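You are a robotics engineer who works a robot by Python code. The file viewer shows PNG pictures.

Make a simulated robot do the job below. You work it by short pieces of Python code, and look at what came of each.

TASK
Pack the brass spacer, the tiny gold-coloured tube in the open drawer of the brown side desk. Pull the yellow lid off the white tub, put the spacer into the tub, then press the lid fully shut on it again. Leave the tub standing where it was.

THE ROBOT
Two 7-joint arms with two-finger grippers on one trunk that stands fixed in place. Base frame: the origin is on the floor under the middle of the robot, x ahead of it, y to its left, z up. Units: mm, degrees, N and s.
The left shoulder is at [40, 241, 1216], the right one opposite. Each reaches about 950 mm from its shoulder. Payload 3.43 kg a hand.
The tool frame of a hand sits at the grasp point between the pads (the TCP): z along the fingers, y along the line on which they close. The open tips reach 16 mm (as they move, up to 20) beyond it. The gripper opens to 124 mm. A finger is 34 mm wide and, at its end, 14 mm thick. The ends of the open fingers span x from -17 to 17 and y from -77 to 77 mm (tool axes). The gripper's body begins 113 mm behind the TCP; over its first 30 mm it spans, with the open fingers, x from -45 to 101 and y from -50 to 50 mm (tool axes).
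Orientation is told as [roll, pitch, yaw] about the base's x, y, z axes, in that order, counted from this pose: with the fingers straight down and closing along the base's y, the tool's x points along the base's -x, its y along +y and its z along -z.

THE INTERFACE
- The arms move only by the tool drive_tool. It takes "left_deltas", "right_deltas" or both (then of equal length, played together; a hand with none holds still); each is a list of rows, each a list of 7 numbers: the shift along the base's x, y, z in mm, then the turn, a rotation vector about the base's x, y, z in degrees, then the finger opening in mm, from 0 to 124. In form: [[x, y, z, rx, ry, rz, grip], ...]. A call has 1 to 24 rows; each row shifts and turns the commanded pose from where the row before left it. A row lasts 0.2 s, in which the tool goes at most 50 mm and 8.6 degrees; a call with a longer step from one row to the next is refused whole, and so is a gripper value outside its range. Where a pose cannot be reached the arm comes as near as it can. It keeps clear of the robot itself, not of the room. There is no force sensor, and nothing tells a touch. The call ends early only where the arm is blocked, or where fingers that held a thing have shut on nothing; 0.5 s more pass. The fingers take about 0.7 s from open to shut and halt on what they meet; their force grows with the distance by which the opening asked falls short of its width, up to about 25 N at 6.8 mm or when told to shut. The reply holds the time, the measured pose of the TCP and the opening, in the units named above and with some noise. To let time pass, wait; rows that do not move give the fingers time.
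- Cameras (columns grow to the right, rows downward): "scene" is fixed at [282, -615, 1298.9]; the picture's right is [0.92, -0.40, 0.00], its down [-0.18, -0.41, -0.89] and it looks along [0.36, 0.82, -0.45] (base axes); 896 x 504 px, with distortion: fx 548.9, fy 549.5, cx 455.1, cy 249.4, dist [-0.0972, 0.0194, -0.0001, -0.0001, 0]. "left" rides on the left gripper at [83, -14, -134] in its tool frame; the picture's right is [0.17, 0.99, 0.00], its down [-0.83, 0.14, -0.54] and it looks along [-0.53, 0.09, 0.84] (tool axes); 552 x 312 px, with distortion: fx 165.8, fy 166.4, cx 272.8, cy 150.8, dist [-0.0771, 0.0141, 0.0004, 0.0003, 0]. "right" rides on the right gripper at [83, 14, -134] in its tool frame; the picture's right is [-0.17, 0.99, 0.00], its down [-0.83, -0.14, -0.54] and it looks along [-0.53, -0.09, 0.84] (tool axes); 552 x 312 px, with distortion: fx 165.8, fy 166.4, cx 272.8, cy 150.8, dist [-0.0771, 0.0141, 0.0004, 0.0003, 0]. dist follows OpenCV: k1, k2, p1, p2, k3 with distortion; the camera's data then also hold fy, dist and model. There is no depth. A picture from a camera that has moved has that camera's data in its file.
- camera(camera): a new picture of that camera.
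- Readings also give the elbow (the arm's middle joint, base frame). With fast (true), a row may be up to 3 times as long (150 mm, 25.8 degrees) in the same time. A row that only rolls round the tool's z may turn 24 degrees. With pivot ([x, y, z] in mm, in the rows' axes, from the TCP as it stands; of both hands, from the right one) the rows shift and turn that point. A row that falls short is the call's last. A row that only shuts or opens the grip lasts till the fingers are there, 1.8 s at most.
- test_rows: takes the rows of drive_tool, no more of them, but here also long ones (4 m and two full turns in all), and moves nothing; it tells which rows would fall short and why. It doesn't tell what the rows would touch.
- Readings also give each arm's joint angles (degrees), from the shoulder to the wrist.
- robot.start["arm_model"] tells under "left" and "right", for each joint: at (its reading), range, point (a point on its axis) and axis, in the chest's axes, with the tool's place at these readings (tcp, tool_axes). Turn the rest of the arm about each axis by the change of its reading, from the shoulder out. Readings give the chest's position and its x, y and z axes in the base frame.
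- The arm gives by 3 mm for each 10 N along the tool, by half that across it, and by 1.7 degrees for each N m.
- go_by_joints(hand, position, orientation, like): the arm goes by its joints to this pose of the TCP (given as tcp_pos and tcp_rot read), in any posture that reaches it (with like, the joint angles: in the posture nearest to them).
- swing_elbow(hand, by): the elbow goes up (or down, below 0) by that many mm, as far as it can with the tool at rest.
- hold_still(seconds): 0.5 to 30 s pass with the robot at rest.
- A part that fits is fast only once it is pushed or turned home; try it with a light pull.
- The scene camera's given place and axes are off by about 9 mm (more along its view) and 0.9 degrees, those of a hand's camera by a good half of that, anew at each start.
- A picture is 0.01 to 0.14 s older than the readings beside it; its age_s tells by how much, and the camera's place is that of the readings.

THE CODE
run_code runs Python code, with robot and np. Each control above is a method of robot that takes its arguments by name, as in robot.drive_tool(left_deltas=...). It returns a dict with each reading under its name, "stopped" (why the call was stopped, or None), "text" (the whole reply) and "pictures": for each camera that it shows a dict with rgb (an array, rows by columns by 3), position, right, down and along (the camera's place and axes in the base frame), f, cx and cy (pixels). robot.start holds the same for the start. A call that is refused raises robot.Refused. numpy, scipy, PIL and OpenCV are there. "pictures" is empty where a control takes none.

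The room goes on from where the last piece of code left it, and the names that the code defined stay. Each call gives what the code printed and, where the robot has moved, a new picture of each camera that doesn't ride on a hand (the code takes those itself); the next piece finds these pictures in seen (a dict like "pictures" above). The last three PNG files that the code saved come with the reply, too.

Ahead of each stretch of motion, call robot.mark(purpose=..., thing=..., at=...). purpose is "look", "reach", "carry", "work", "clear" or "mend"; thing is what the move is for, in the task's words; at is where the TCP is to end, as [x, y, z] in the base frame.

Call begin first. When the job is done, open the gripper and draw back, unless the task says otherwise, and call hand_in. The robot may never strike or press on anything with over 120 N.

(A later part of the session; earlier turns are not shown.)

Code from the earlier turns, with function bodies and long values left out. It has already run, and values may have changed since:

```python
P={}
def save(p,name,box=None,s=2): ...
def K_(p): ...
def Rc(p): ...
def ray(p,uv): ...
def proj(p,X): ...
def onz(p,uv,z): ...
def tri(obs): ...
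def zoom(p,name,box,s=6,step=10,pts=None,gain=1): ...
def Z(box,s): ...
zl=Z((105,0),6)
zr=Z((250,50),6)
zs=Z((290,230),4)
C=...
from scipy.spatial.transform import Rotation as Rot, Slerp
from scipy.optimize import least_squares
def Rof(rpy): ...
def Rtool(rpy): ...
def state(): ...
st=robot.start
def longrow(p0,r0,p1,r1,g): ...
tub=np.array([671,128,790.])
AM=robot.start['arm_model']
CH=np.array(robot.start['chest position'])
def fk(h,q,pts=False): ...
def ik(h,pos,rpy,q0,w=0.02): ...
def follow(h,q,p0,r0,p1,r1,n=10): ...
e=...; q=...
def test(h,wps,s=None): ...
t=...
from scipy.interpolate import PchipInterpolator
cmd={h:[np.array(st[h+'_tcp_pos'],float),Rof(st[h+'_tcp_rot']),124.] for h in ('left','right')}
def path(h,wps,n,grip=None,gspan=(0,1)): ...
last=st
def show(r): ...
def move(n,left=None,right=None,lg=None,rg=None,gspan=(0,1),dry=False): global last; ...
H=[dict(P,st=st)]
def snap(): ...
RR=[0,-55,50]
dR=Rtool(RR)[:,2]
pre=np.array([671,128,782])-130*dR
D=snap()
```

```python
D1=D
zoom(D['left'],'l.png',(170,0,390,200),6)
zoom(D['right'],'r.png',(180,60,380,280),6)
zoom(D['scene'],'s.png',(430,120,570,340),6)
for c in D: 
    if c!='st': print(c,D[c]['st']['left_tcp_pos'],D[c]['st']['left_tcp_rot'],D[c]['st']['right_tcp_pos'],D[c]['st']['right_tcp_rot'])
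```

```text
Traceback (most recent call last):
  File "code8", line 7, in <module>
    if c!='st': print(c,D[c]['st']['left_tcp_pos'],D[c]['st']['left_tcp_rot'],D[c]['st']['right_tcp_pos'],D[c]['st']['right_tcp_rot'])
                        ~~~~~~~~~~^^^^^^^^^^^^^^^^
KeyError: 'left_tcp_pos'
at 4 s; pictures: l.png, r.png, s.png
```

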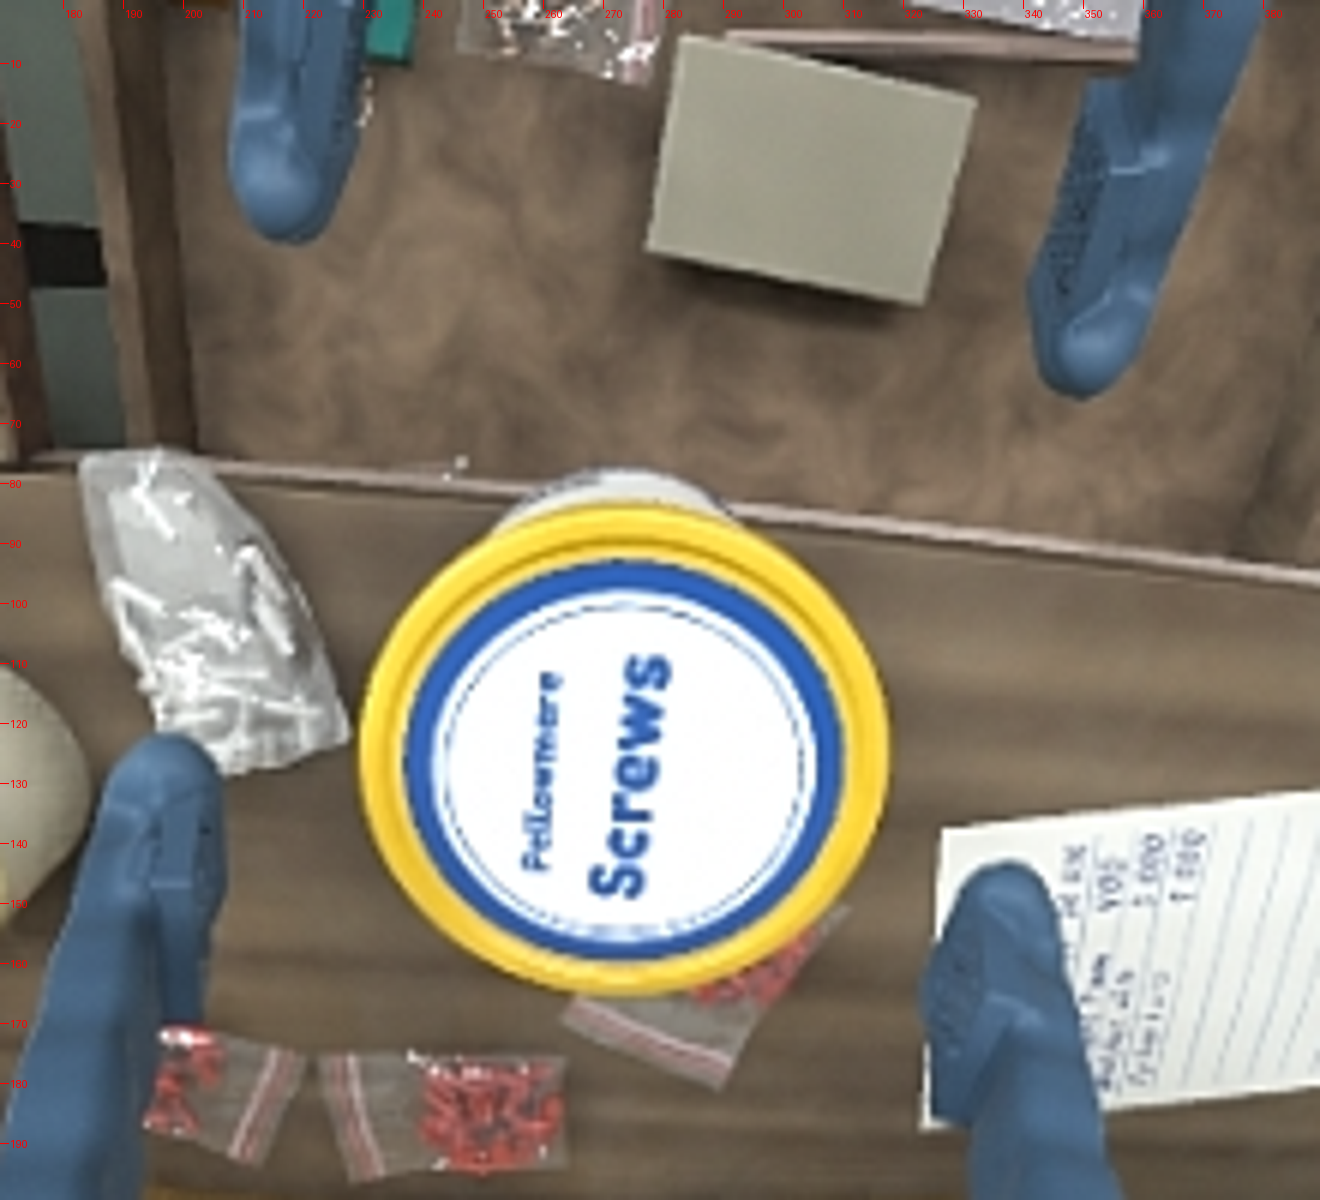

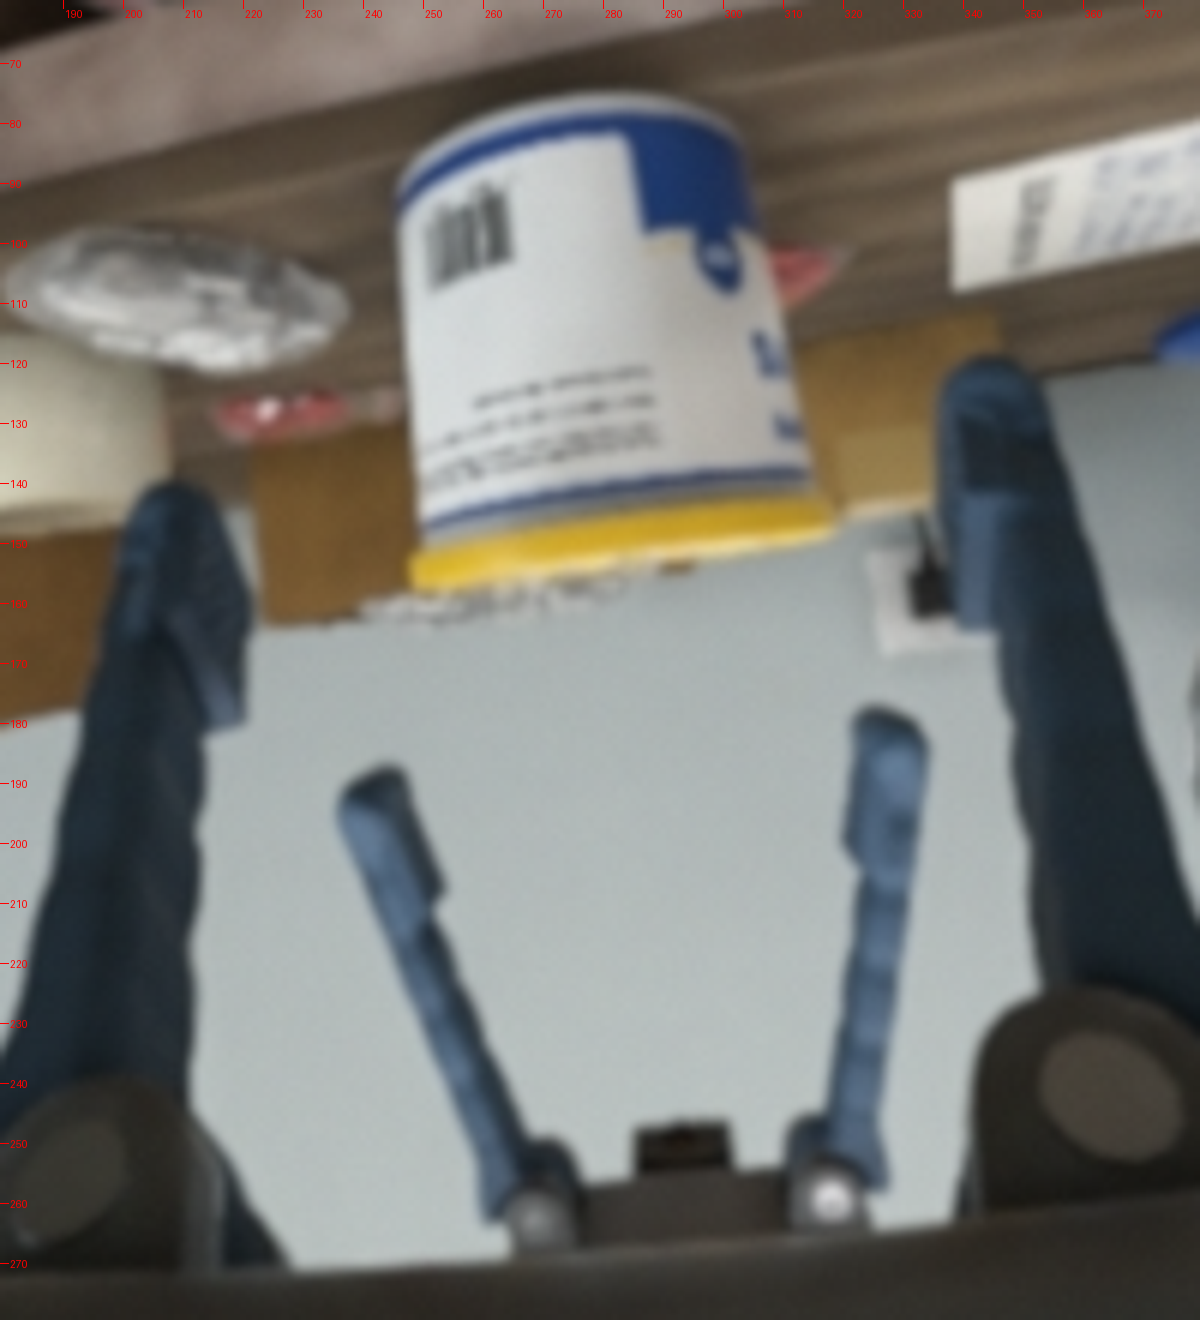

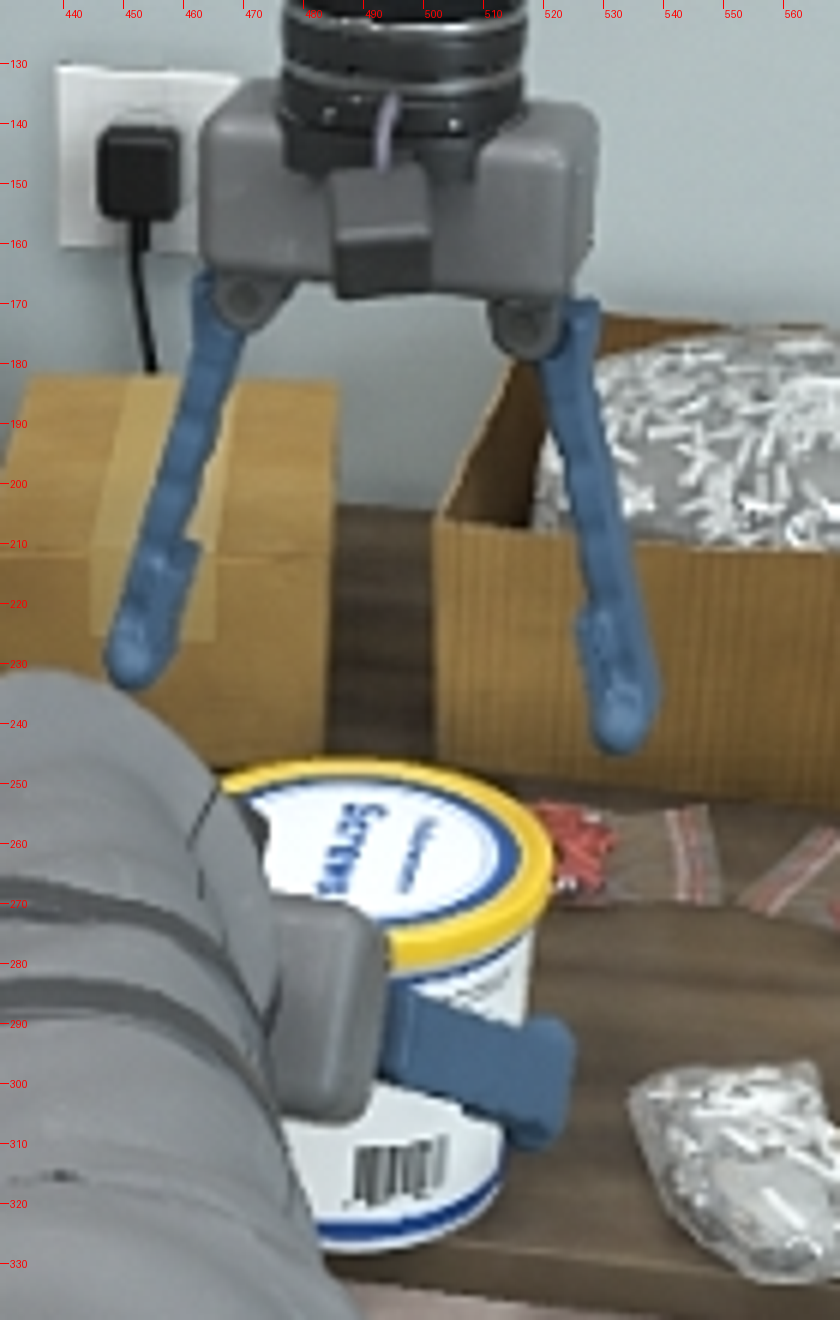

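```python
from scipy.ndimage import map_coordinates
D0=P; D0['st']=st; D1['st']=last
def radial_edges(p,c,chan,rmin,rmax,angs,sign=1,ell=(1,1)):
    out=[]
    for a in np.radians(angs):
        r=np.arange(rmin,rmax,0.1); u=c[0]+r*np.cos(a)*ell[0]; v=c[1]+r*np.sin(a)*ell[1]
        y=map_coordinates(chan,[v,u],order=3); g=np.convolve(np.gradient(y)*sign,np.ones(7)/7,'same'); i=np.argmax(g); out.append((u[i],v[i]))
    return np.array(out)
def yel(p): a=p['rgb'].astype(float); return a[...,0]-a[...,2]
def circ(c,r,n=180):
    a=np.linspace(0,2*np.pi,n,endpoint=False); return np.c_[c[0]+r*np.cos(a),c[1]+r*np.sin(a),np.full(n,c[2])]
def model_edges(p,c,r,chan,angs,sign,w=3):
    out=[]
    for a in np.radians(angs):
        rr=np.linspace(r-w,r+w,61); uv=proj(p,np.c_[c[0]+rr*np.cos(a),c[1]+rr*np.sin(a),np.full(61,c[2])])
        y=map_coordinates(chan,[uv[:,1],uv[:,0]],order=3); g=np.convolve(np.gradient(y)*sign,np.ones(5)/5,'same'); out.append(uv[np.argmax(g)])
    return np.array(out)
zl1=Z((170,0),6);zr1=Z((180,60),6);zs1=Z((430,120),6);zs0=Z((230,0),6);z25=Z((0,0),2.5)
# blue->yellow ring
ring=[]
e=radial_edges(D1['left'],zl1(624,761),D1['left']['rgb'][...,0].astype(float),34,40,range(0,360,15),1,(1,.91)); ring.append(('left',D1['left'],e))
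e=radial_edges(D0['scene'],zs(796,128),D0['scene']['rgb'][...,0].astype(float),26,30.5,range(0,360,15),1,(1,.47)); ring.append(('scene',D0['scene'],e))
ring.append(('left',D0['left'],np.array([zl(313,805),zl(330,765),zl(380,744),zl(440,757),zl(485,792),zl(328,865),zl(370,908),zl(430,936)])))
OBS=[]
for k,v in C.items():
    if k in('lid',): continue
    for c,uv in zip(('scene','left','right'),v): OBS.append((c,D0[c],k,uv,1. if k in('clip','dr_fr','spacer') else .5))
for k,uv in dict(b_nr=zl1(680,36),b_nl=zl1(978,99),b_fl=zl1(922,305),b_fr=zl1(645,250),p_nh=zl1(943,828),p_fh=zl1(920,1130),p_nn=z25(1057,320),p_fn=z25(1007,449)).items(): OBS.append(('left',D1['left'],k,uv,.5))
for k,uv in dict(p_nh=zr1(952,180),p_fh=zr1(955,293),p_nn=z25(1180,146),p_fn=z25(1070,223)).items(): OBS.append(('right',D1['right'],k,uv,.7))
OBS+= [('right',D1['right'],'lab',zr1(641,232),.6),('scene',D0['scene'],'lab',zs(729,317),.6),('right',D1['right'],'bar',zr1(468,238),.8),('scene',D0['scene'],'bar',zs(827,342),.8)]
TIPS=[('left',D1,'left',1,-1,zl1(163,788),1.),('left',D1,'left',1,1,zl1(1007,908),1.),
('left',D1,'right',-1,-1,zl1(280,185),1.),('left',D1,'right',-1,1,zl1(1088,350),1.),
('scene',D1,'left',1,1,zs1(131,664),.6),('scene',D1,'left',1,-1,zs1(619,727),.6),
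('right',D1,'left',1,-1,zr1(367,822),1.),('right',D1,'left',1,1,zr1(897,757),1.),
('right',D1,'right',1,-1,zr1(172,528),1.),('right',D1,'right',1,1,zr1(993,408),1.),
('scene',D0,'right',1,-1,zs0(350,970),1.),('scene',D0,'right',-1,-1,zs0(512,945),1.),('scene',D0,'right',1,1,zs0(147,762),1.),
('scene',D0,'left',1,-1,zs0(763,750),.7),('scene',D0,'left',-1,-1,zs0(833,742),.7),('scene',D0,'left',1,1,zs0(603,665),.7),('scene',D0,'left',-1,1,zs0(665,660),.7)]
CN=['scene','left','right']
def corr(p,x):
    q=dict(p);R=Rc(p);q['position']=np.array(p['position'])+R.T@x[:3];R2=Rot.from_rotvec(x[3:],degrees=True).as_matrix()@R
    q['right'],q['down'],q['along']=R2;return q
def BA(verbose=True):
    global CAL,PT,LID,TIP
    names=sorted({o[2] for o in OBS})
    X0=np.array([tri([(o[1],o[3]) for o in OBS if o[2]==n])[0] for n in names])
    def f(x,pr=False):
        cal=dict(zip(CN,x[:18].reshape(3,6)));tip=x[18:21];lid=x[21:25];X=dict(zip(names,x[25:].reshape(-1,3)));r=[]
        r+=[cal['scene']/[5,5,8,.6,.6,.6],cal['left']/[3,3,4,.35,.35,.35],cal['right']/[3,3,4,.35,.35,.35],(tip-[10,70,9])/1.]
        for c,p,k,uv,s in OBS:
            e=proj(corr(p,cal[c]),X[k])[0]-uv;r.append(e/s)
            if pr and np.abs(e).max()>.9: print(c,k,e.round(1))
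        for c,d,h,sx,sy,uv,s in TIPS:
            W=np.array(d['st'][h+'_tcp_pos'])+Rtool(d['st'][h+'_tcp_rot'])@(tip*[sx,sy,1]);e=proj(corr(d[c],cal[c]),W)[0]-uv;r.append(e/s)
            if pr and np.abs(e).max()>.9: print('tip',c,h,sx,sy,e.round(1))
        for c,p,e in ring:
            q=corr(p,cal[c]);ee=np.array([np.linalg.norm(onz(q,uv,lid[2])[:2]-lid[:2])-lid[3] for uv in e]);r.append(ee/1.5)
            if pr: print('ring',c,ee.mean().round(2),ee.std().round(2))
        return np.concatenate(r)
    s=least_squares(f,np.r_[np.zeros(18),10,70,9,671,128,853,47,X0.ravel()],loss='soft_l1',f_scale=2,max_nfev=30)
    f(s.x,verbose);x=s.x
    CAL=dict(zip(CN,x[:18].reshape(3,6)));PT=dict(zip(names,x[25:].reshape(-1,3)));LID=x[21:25];TIP=x[18:21]
    print({k:v.round(2).tolist() for k,v in CAL.items()},'tip',TIP.round(1),'lid',LID.round(1));print({k:v.round(1).tolist() for k,v in PT.items()})
BA()
def cc(d,c): return corr(d[c],CAL[c])
zoom(D1['left'],'l.png',(215,65,335,180),9,pts=np.r_[proj(cc(D1,'left'),circ(LID,LID[3],60)),proj(cc(D1,'left'),circ(LID,57,60))])
zoom(D1['right'],'r.png',(225,65,335,175),9,pts=np.r_[proj(cc(D1,'right'),circ(LID,57,60)),proj(cc(D1,'right'),circ(LID[:3]-[0,0,10],57,60)),proj(cc(D1,'right'),circ([LID[0],LID[1],PT['p_nh'][2]],47,60))])
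zoom(D0['scene'],'s.png',(440,235,540,335),10,pts=np.r_[proj(cc(D0,'scene'),circ(LID,57,60)),proj(cc(D0,'scene'),circ(LID[:3]-[0,0,10],57,60)),proj(cc(D0,'scene'),circ([LID[0],LID[1],PT['p_nh'][2]],47,60))])
```

```text
right b_nl [1.1 0.5]
left dr_fr [-0.5  1.1]
tip left left 1 -1 [ 0.5 -1. ]
tip right left 1 -1 [-0.3 -1.1]
tip right left 1 1 [ 0.3 -1.1]
tip right right 1 -1 [-1.2  0.7]
tip scene right 1 -1 [ 1.2 -0.3]
tip scene left -1 1 [-0.2 -1. ]
ring left -0.06 0.22
ring scene 0.27 0.45
ring left -0.78 1.27
{'scene': [-0.62, -2.73, -11.3, -0.3, 0.26, 0.27], 'left': [2.86, -3.96, -2.13, 0.15, -0.36, 0.01], 'right': [-3.27, -0.32, -5.54, -0.08, 0.08, 0.0]} tip [10.8 69.8  6.3] lid [670.4 135.8 857.6  48.1]
{'b_fl': [534.6, 111.9, 660.7], 'b_fr': [609.5, 49.9, 661.8], 'b_nl': [495.4, 64.7, 661.3], 'b_nr': [570.6, 4.1, 660.7], 'bar': [665.0, 89.7, 774.4], 'clip': [657.3, -61.2, 639.6], 'dr_fr': [680.8, -157.4, 679.2], 'lab': [628.1, 110.9, 783.2], 'p_fh': [667.0, 390.0, 748.4], 'p_fn': [472.7, 474.1, 747.5], 'p_nh': [607.7, 253.6, 748.1], 'p_nn': [415.3, 337.9, 747.5], 'spacer': [697.9, -93.6, 638.1]}
at 4 s; pictures: l.png, r.png, s.png
```

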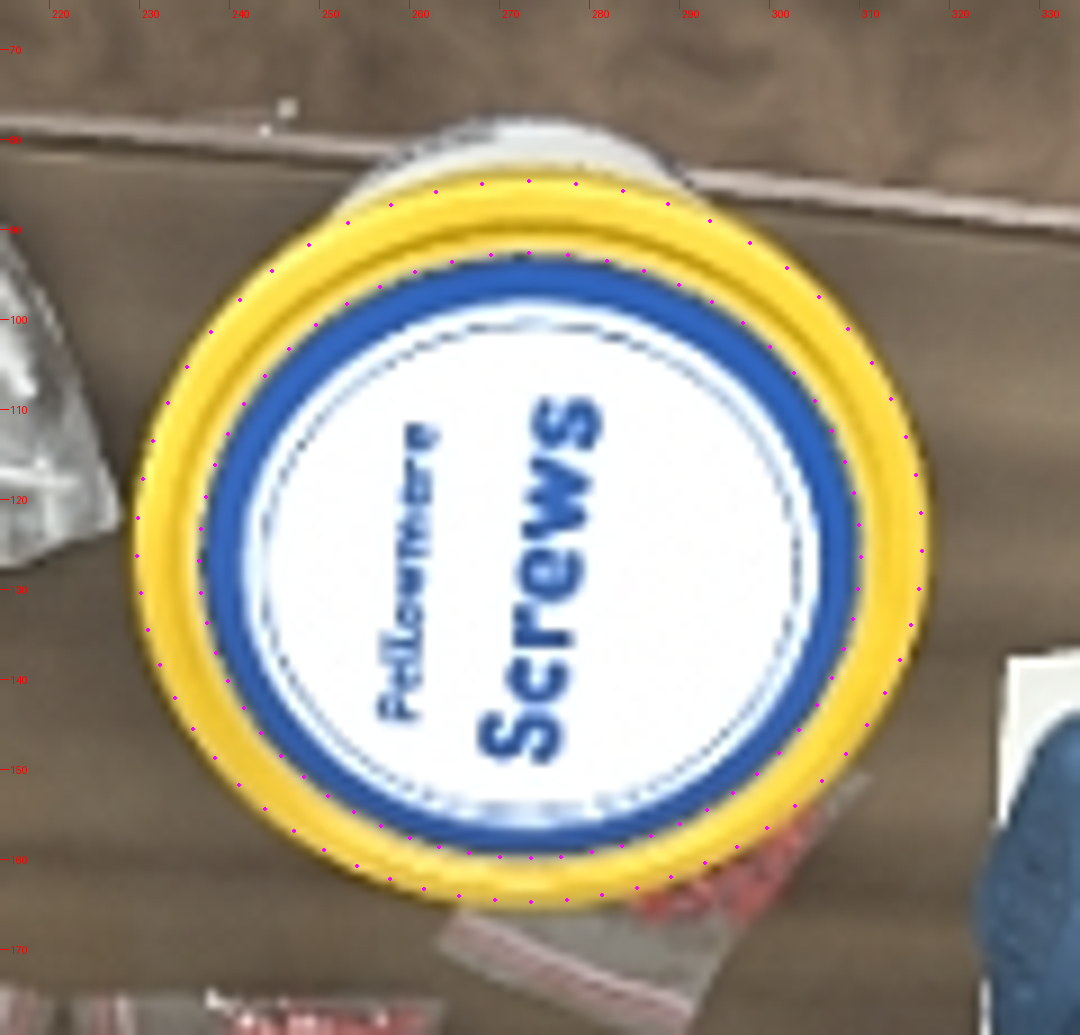

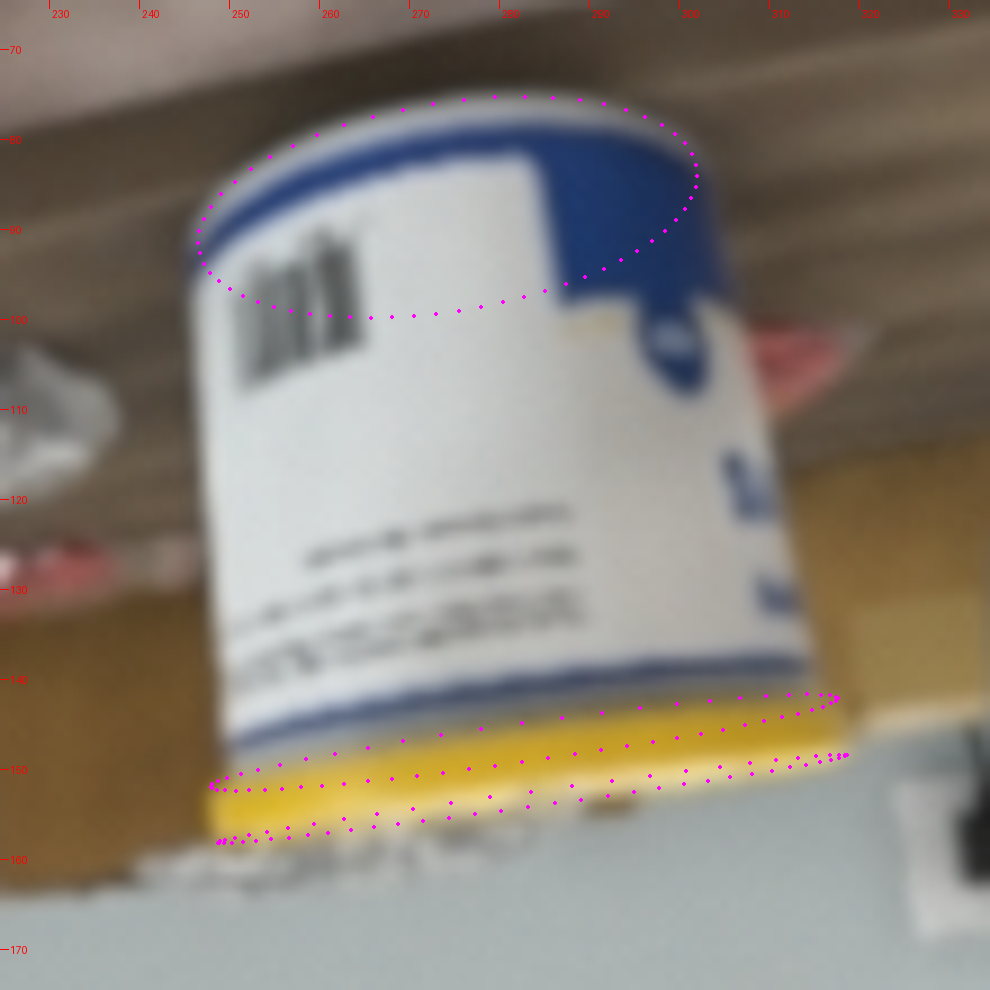

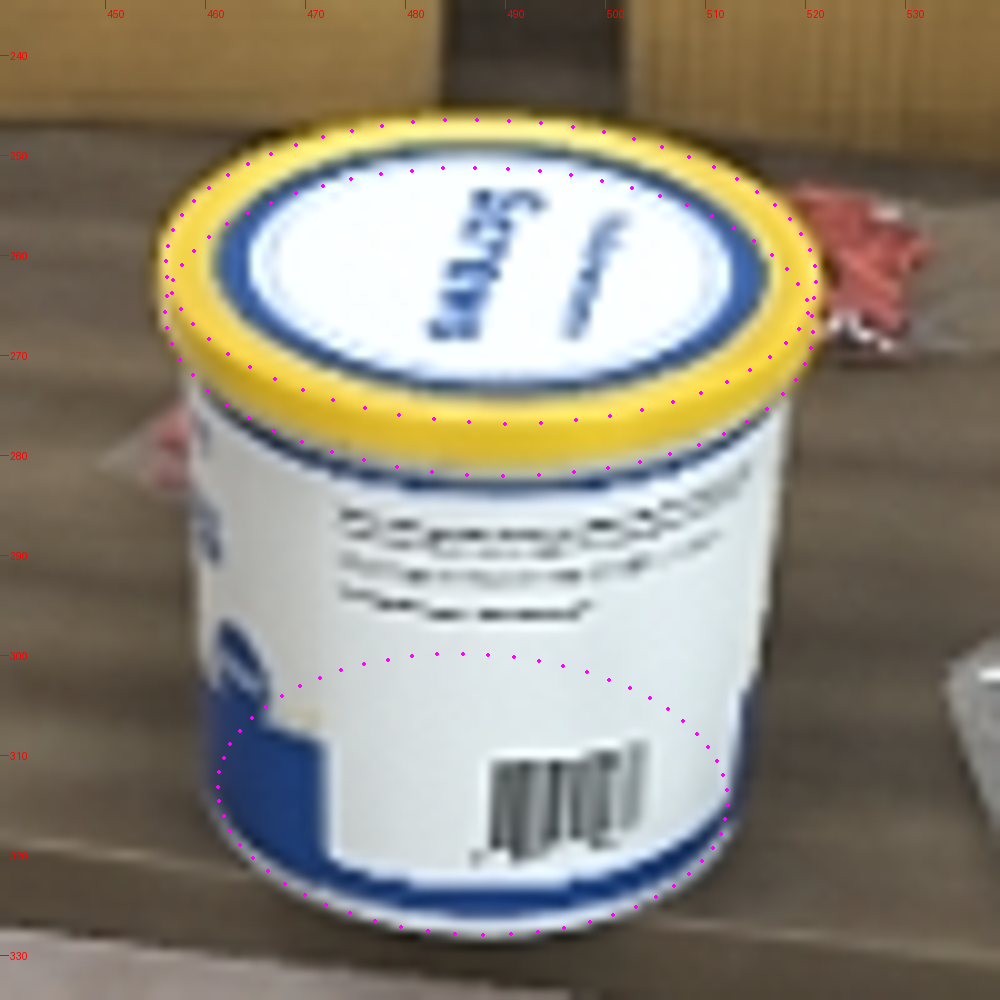

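```python
for c in ('left','right'):
    a=np.array([robot.camera(camera=c)['pictures'][c]['position'] for i in range(6)]);print(c,a.mean(0).round(1),a.std(0).round(2),D1[c]['position'],
      (np.array(last[c+'_tcp_pos'])+Rtool(last[c+'_tcp_rot'])@[83,-14 if c=='left' else 14,-134]).round(1))
    print(D0[c]['position'],(np.array(st[c+'_tcp_pos'])+Rtool(st[c+'_tcp_rot'])@[83,-14 if c=='left' else 14,-134]).round(1))
ex=np.array([np.cos(np.radians(50)),np.sin(np.radians(50)),0]);ey=np.array([-ex[1],ex[0],0])
for a in [(348,735),(310,600),(250,510),(200,455)]:
    X=onz(cc(D1,'left'),zl1(*a),755)-LID[:3];print((X@ex).round(),(X@ey).round())
```

```text
left [ 628.9   54.9 1055. ] [0. 0. 0.] [ 628.9   54.9 1055. ] [ 629.2   55.1 1054.5]
[ 406.4  318.5 1227. ] [ 406.1  317.9 1225.3]
right [490.4 -63.  864.3] [0. 0. 0.] [490.4 -63.  864.3] [491.6 -63.  865. ]
[ 242.8  -89.2 1309.7] [ 243.5  -90.6 1309.9]
46.0 -82.0
4.0 -95.0
-20.0 -112.0
-33.0 -127.0
at 4 s; pictures: none, as the robot has not moved
```

```python
cmd['left'][0]=np.array([672.,127.9,920.9]); cmd['right'][0]=np.array([602.9,48.3,855.9])
def snap():
    d={c:robot.camera(camera=c)['pictures'][c] for c in CN}; d['st']=last; H.append(d); return d
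T=LID[:3].copy()
robot.mark(purpose='reach',thing='white tub and its yellow lid',at=[670,136,857])
move(8,left=[([T[0],T[1],882],None)],right=[(np.array([T[0],T[1],787])+2*ex,None)])
D2=D=snap(); zoom(D['left'],'l.png',(170,50,390,230),6); zoom(D['right'],'r.png',(160,50,400,280),5); zoom(D['scene'],'s.png',(430,200,570,340),7)
```

```text
t 6.0 stopped None
left [671.6, 137.6, 882.5] [-0.1, -0.2, 49.9] 124.0 [85.9, 17.3, -98.6, 56.5, 120.8, -95.2, 118.1] cmd [670.4 135.8 882. ]
right [670.1, 135.2, 787.8] [-0.1, -55.0, 50.1] 124.2 [64.1, 10.1, -97.0, 66.2, -146.1, 20.6, -148.8] cmd [671.6 137.3 787. ]
at 6 s; pictures: scene, l.png, r.png, s.png
```

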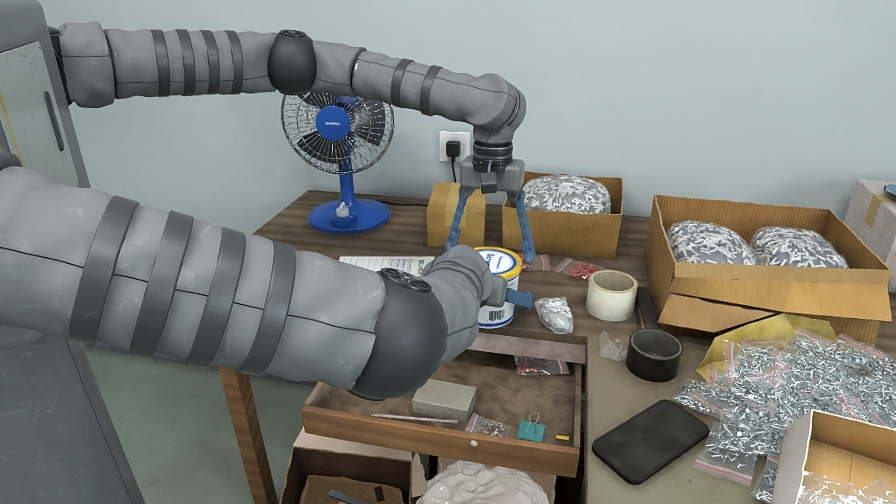

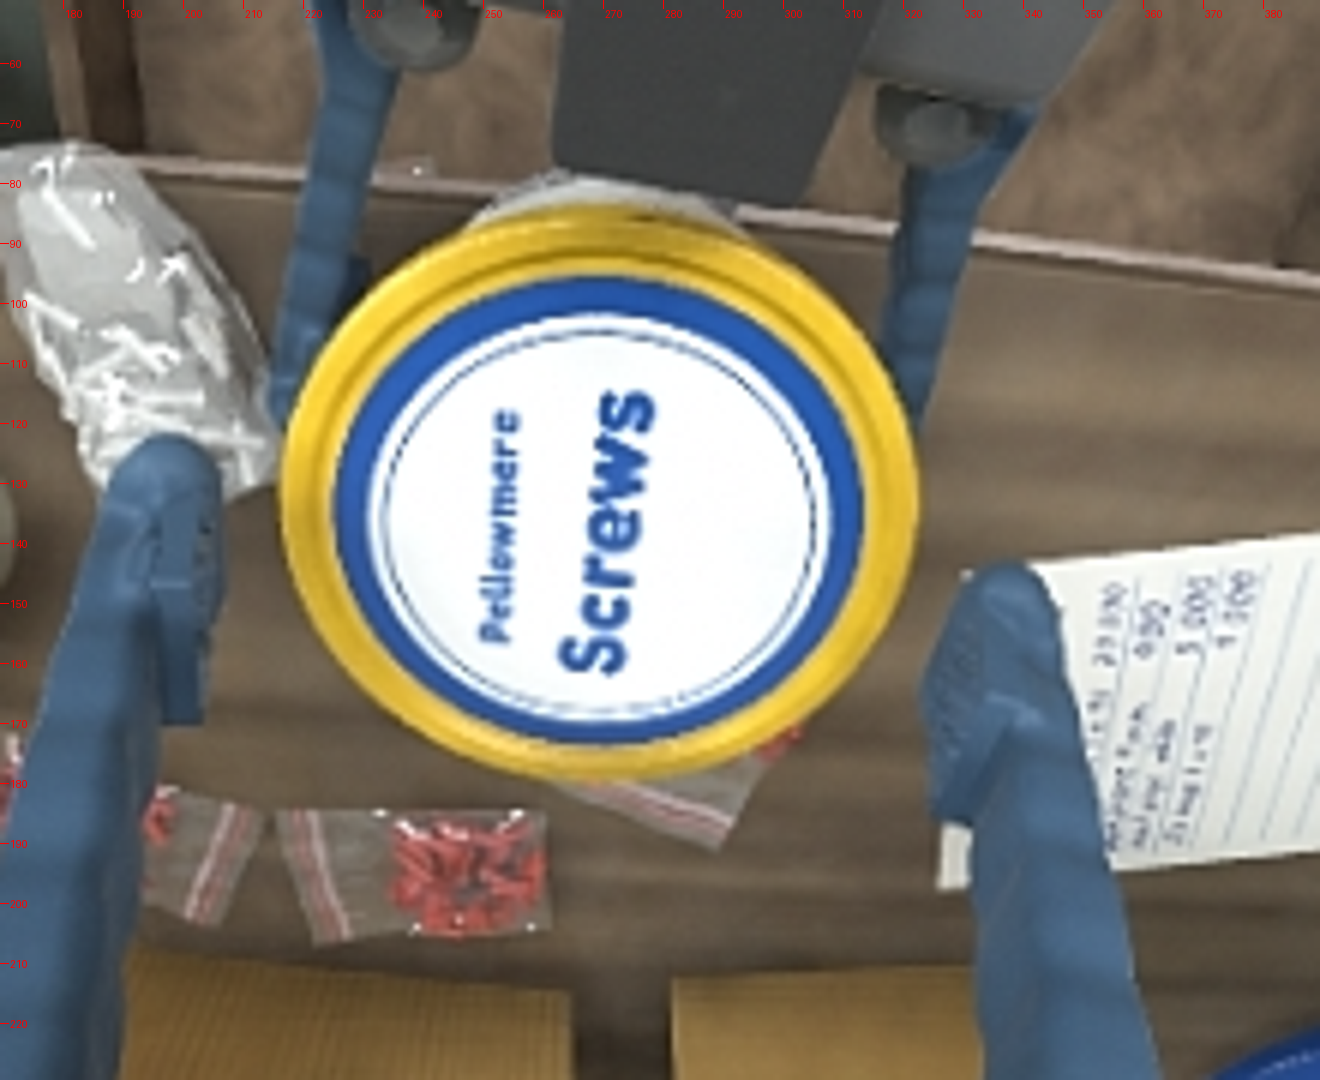

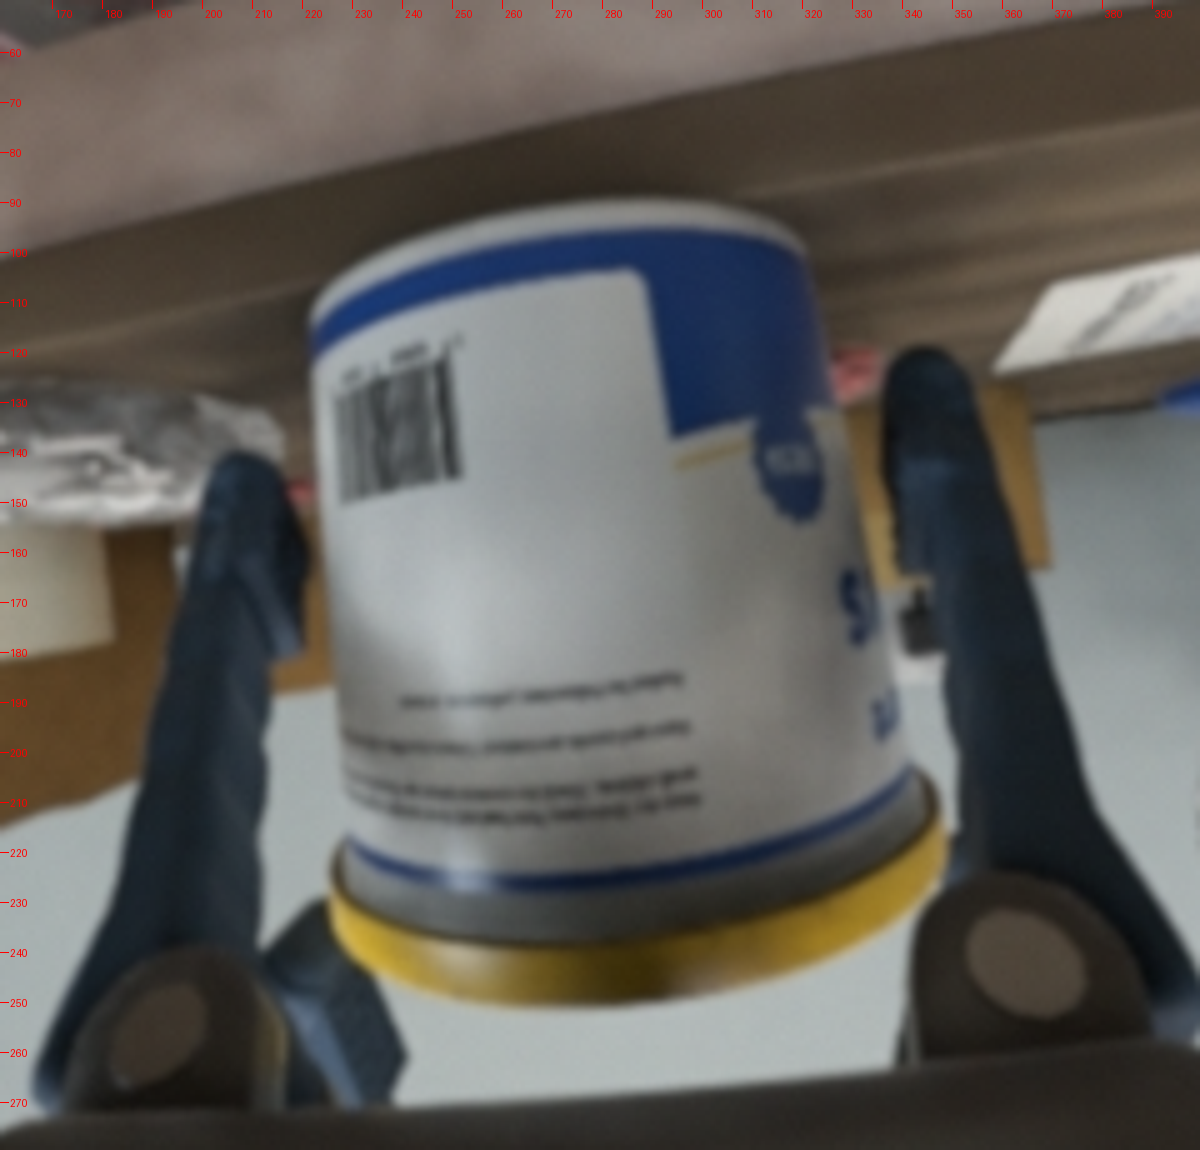

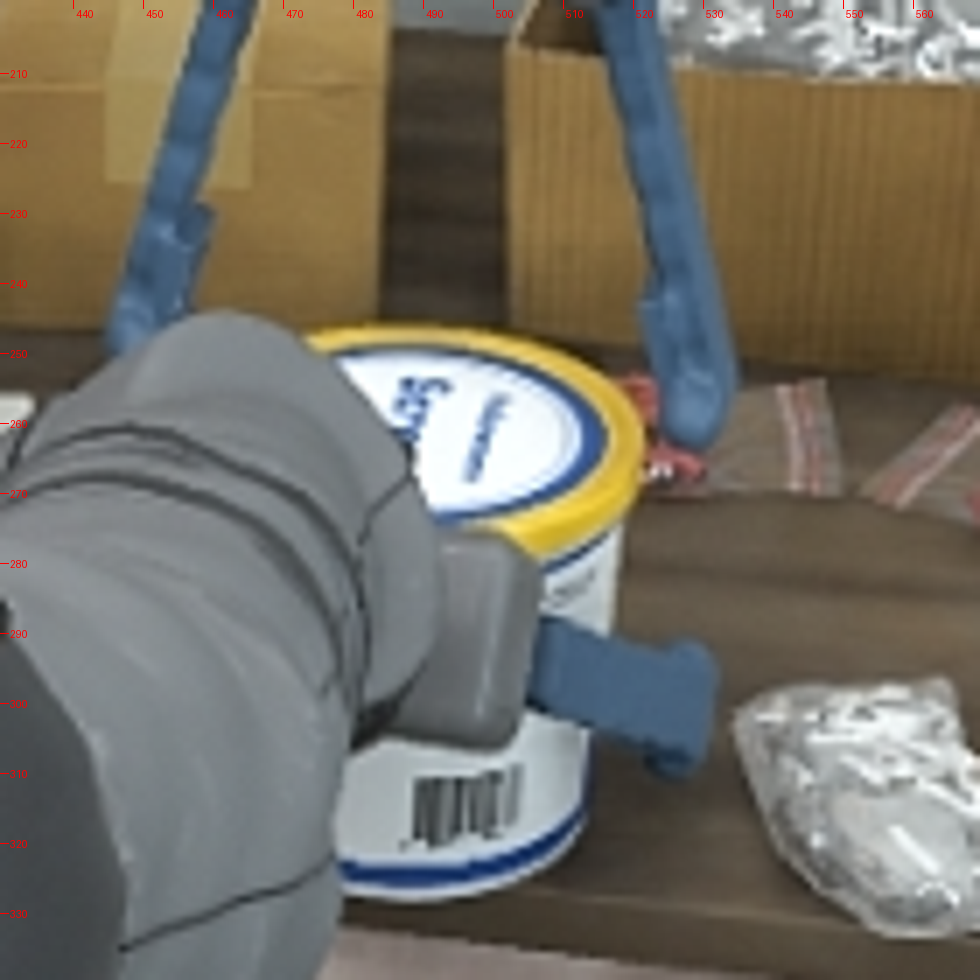

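```python
def campose(d,h):
    p=d[h];R=Rtool(d['st'][h+'_tcp_rot']);return np.array(p['position'])-R@[83,-14 if h=='left' else 14,-134]
def fitlid(d,guess,angs=range(0,360,6),r=None,tilt=False):
    q=cc(d,'left');c=np.array(guess,float);r=r or LID[3]
    for w in (4,2.5):
        e=model_edges(q,c,r,yel(q),angs,1,w)
        s=least_squares(lambda x:[np.linalg.norm(onz(q,uv,x[2])[:2]-x[:2])-r for uv in e],c,loss='soft_l1',f_scale=.3);c=s.x
    return c,np.std(s.fun),e
c,sd,e=fitlid(D1,T);print(c,sd)
c,sd,e=fitlid(D2,T);print(c,sd,campose(D2,'left'),campose(D2,'right'))
ring.append(('left',D2['left'],e[::3]))
zr2=Z((160,50),5);zs2=Z((430,200),7)
OBS+=[('right',D2['right'],'lab',zr2(671,439),.7),('right',D2['right'],'p_nh',zr2(1054,283),.8),('right',D2['right'],'p_fh',zr2(990,377),.8)]
TIPS+=[('scene',D2,'left',1,-1,zs2(694,416),.6)]
BA()
for h in ('left','right'):
    d=LID[:3]-campose(D2,h);print(h,(d@ex).round(1),(d@ey).round(1),d[2].round(1))
```

```text
[670.24004083 135.83202695 857.73867888] 0.10431201617517208
[670.72004403 137.86981601 856.56705861] 0.08973046590610895 [671.73328905 138.4130174  881.36631009] [669.35376228 134.98546567 787.14450938]
right b_nl [1.1 0.6]
left dr_fr [-0.5  1.1]
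right dr_fr [0.6 0.9]
tip right left 1 -1 [-0.4 -1. ]
tip right left 1 1 [ 0.3 -1.1]
tip right right 1 -1 [-1.4  0.6]
tip scene right 1 -1 [ 1.3 -0.3]
tip scene left -1 1 [-0.2 -1. ]
ring left 0.04 0.42
ring scene 0.3 0.46
ring left -0.62 1.39
ring left -0.24 0.66
{'scene': [-0.86, -2.73, -10.44, -0.3, 0.27, 0.24], 'left': [2.7, -4.34, -1.98, 0.21, -0.41, -0.05], 'right': [-3.31, -0.04, -5.22, -0.14, 0.04, -0.04]} tip [10.7 69.9  6.4] lid [670.3 136.4 857.3  48. ]
{'b_fl': [534.4, 112.4, 660.7], 'b_fr': [609.3, 50.4, 661.7], 'b_nl': [495.3, 65.2, 661.2], 'b_nr': [570.4, 4.6, 660.6], 'bar': [664.5, 89.4, 774.8], 'clip': [657.1, -60.5, 639.3], 'dr_fr': [680.6, -156.6, 678.8], 'lab': [628.7, 112.5, 782.5], 'p_fh': [667.0, 390.1, 748.7], 'p_fn': [472.7, 474.5, 747.7], 'p_nh': [607.7, 254.3, 747.3], 'p_nn': [415.2, 338.3, 747.6], 'spacer': [697.7, -92.9, 637.8]}
left -2.5 -0.2 -24.0
right 1.7 0.2 70.2
at 6 s; pictures: none, as the robot has not moved
```

```python
move(4,left=[(cmd['left'][0]+[-1,-.6,-26],None)])
D3a=snap()
move(5,lg=100,rg=80,gspan=(0,.8))
D3=D=snap(); zoom(D['left'],'l.png',(170,50,390,230),6); zoom(D['right'],'r.png',(160,50,400,280),5); zoom(D['scene'],'s.png',(430,200,570,340),7)
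for d in (D3a,D3):
    c,sd,e=fitlid(d,T);print(c,sd,campose(d,'left'),campose(d,'right'))
```

```text
t 7.2 stopped None
left [670.0, 135.2, 855.5] [-0.1, -0.2, 49.9] 124.0 [83.5, 16.7, -98.7, 55.3, 118.5, -92.8, 116.8] cmd [669.4 135.2 856. ]
right [670.0, 135.3, 787.9] [0.0, -55.0, 50.0] 124.2 [64.0, 10.1, -96.9, 66.2, -146.3, 20.7, -148.8] cmd [671.6 137.3 787. ]
t 8.9 stopped None
left [670.4, 135.1, 855.5] [-0.3, 0.0, 49.9] 120.8 [83.5, 16.6, -98.6, 55.1, 118.5, -92.8, 116.7] cmd [669.4 135.2 856. ]
right [669.9, 135.6, 788.0] [-0.1, -55.1, 50.1] 110.9 [64.0, 10.1, -96.9, 66.2, -146.3, 20.6, -148.8] cmd [671.6 137.3 787. ]
[670.05099771 136.36711654 856.26340319] 0.08917556253499472 [669.43328905 135.8130174  854.86631009] [669.08217693 135.15585273 787.2303772 ]
[670.59096071 136.10538853 856.42610897] 0.07752498587329636 [669.89019196 135.154154   854.52853335] [669.06352263 135.39713892 787.51915558]
at 9 s; pictures: scene, l.png, r.png, s.png
```

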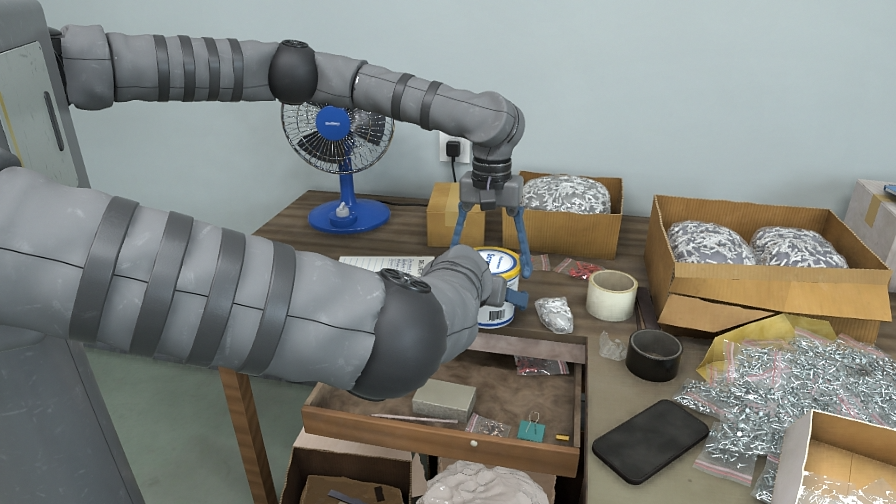

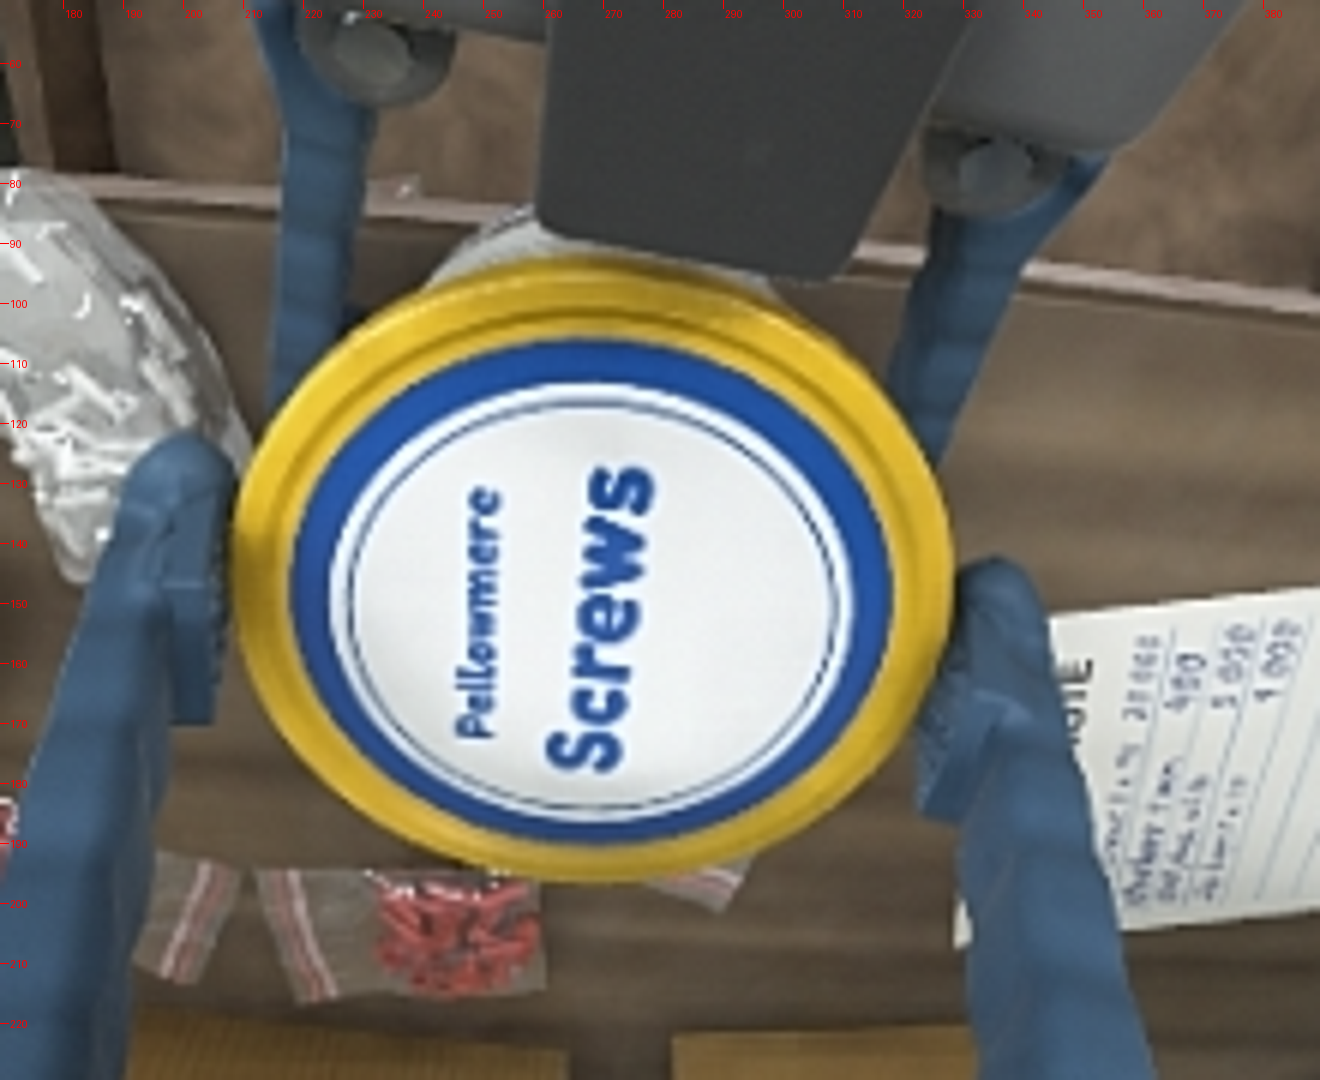

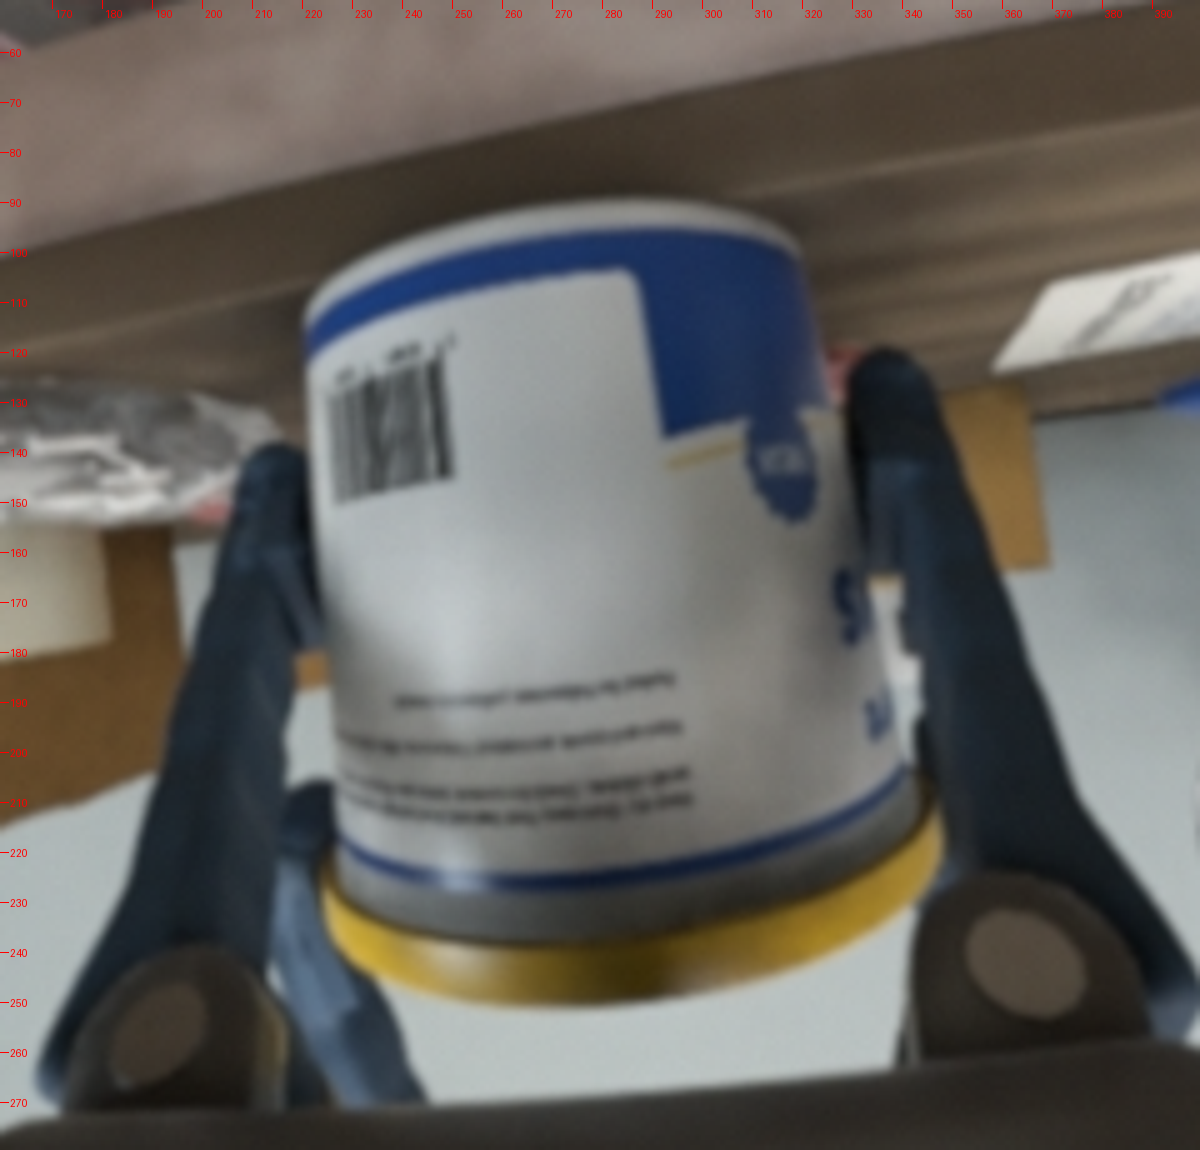

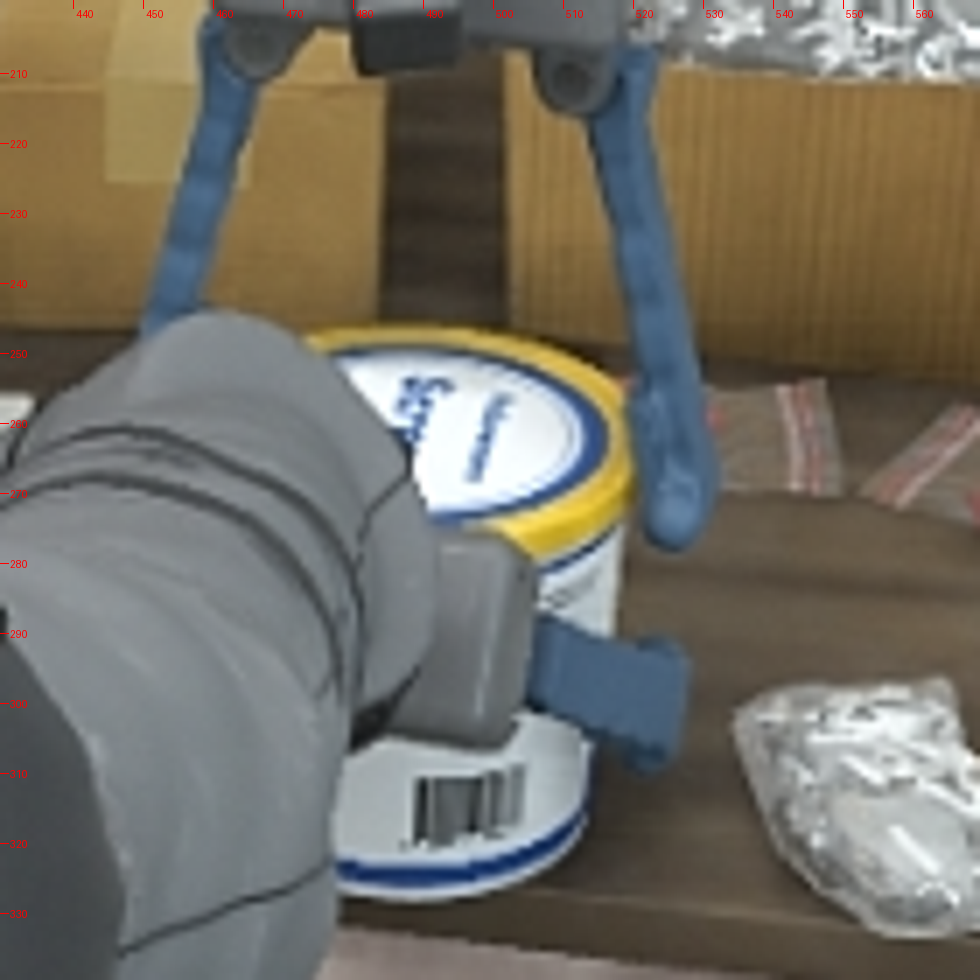

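```python
Lhome=cmd['left'][0].copy(); Rhome=cmd['right'][0].copy()
robot.mark(purpose='work',thing='yellow lid',at=[670,135,882])
move(10,left=[(Lhome+[0,0,26],None)])
D4=D=snap(); zoom(D['left'],'l.png',(170,50,390,230),6); zoom(D['right'],'r.png',(160,50,400,280),5); zoom(D['scene'],'s.png',(430,200,570,340),7)
c,sd,e=fitlid(D,T+[0,0,26]);print(c,sd,campose(D,'left'),campose(D,'right'))
```

```text
t 11.3 stopped None
left [670.0, 136.8, 880.1] [-0.2, 0.1, 49.9] 120.8 [85.6, 17.6, -98.2, 57.1, 120.4, -95.3, 118.4] cmd [669.4 135.2 882. ]
right [670.2, 135.3, 788.0] [-0.2, -55.1, 50.1] 110.9 [64.0, 10.1, -96.9, 66.2, -146.4, 20.7, -148.8] cmd [671.6 137.3 787. ]
[670.1611835  137.71588685 883.29042052] 0.0807000132751039 [669.16043759 136.92580899 881.30728917] [669.52971621 135.03140277 787.43348601]
at 11 s; pictures: scene, l.png, r.png, s.png
```

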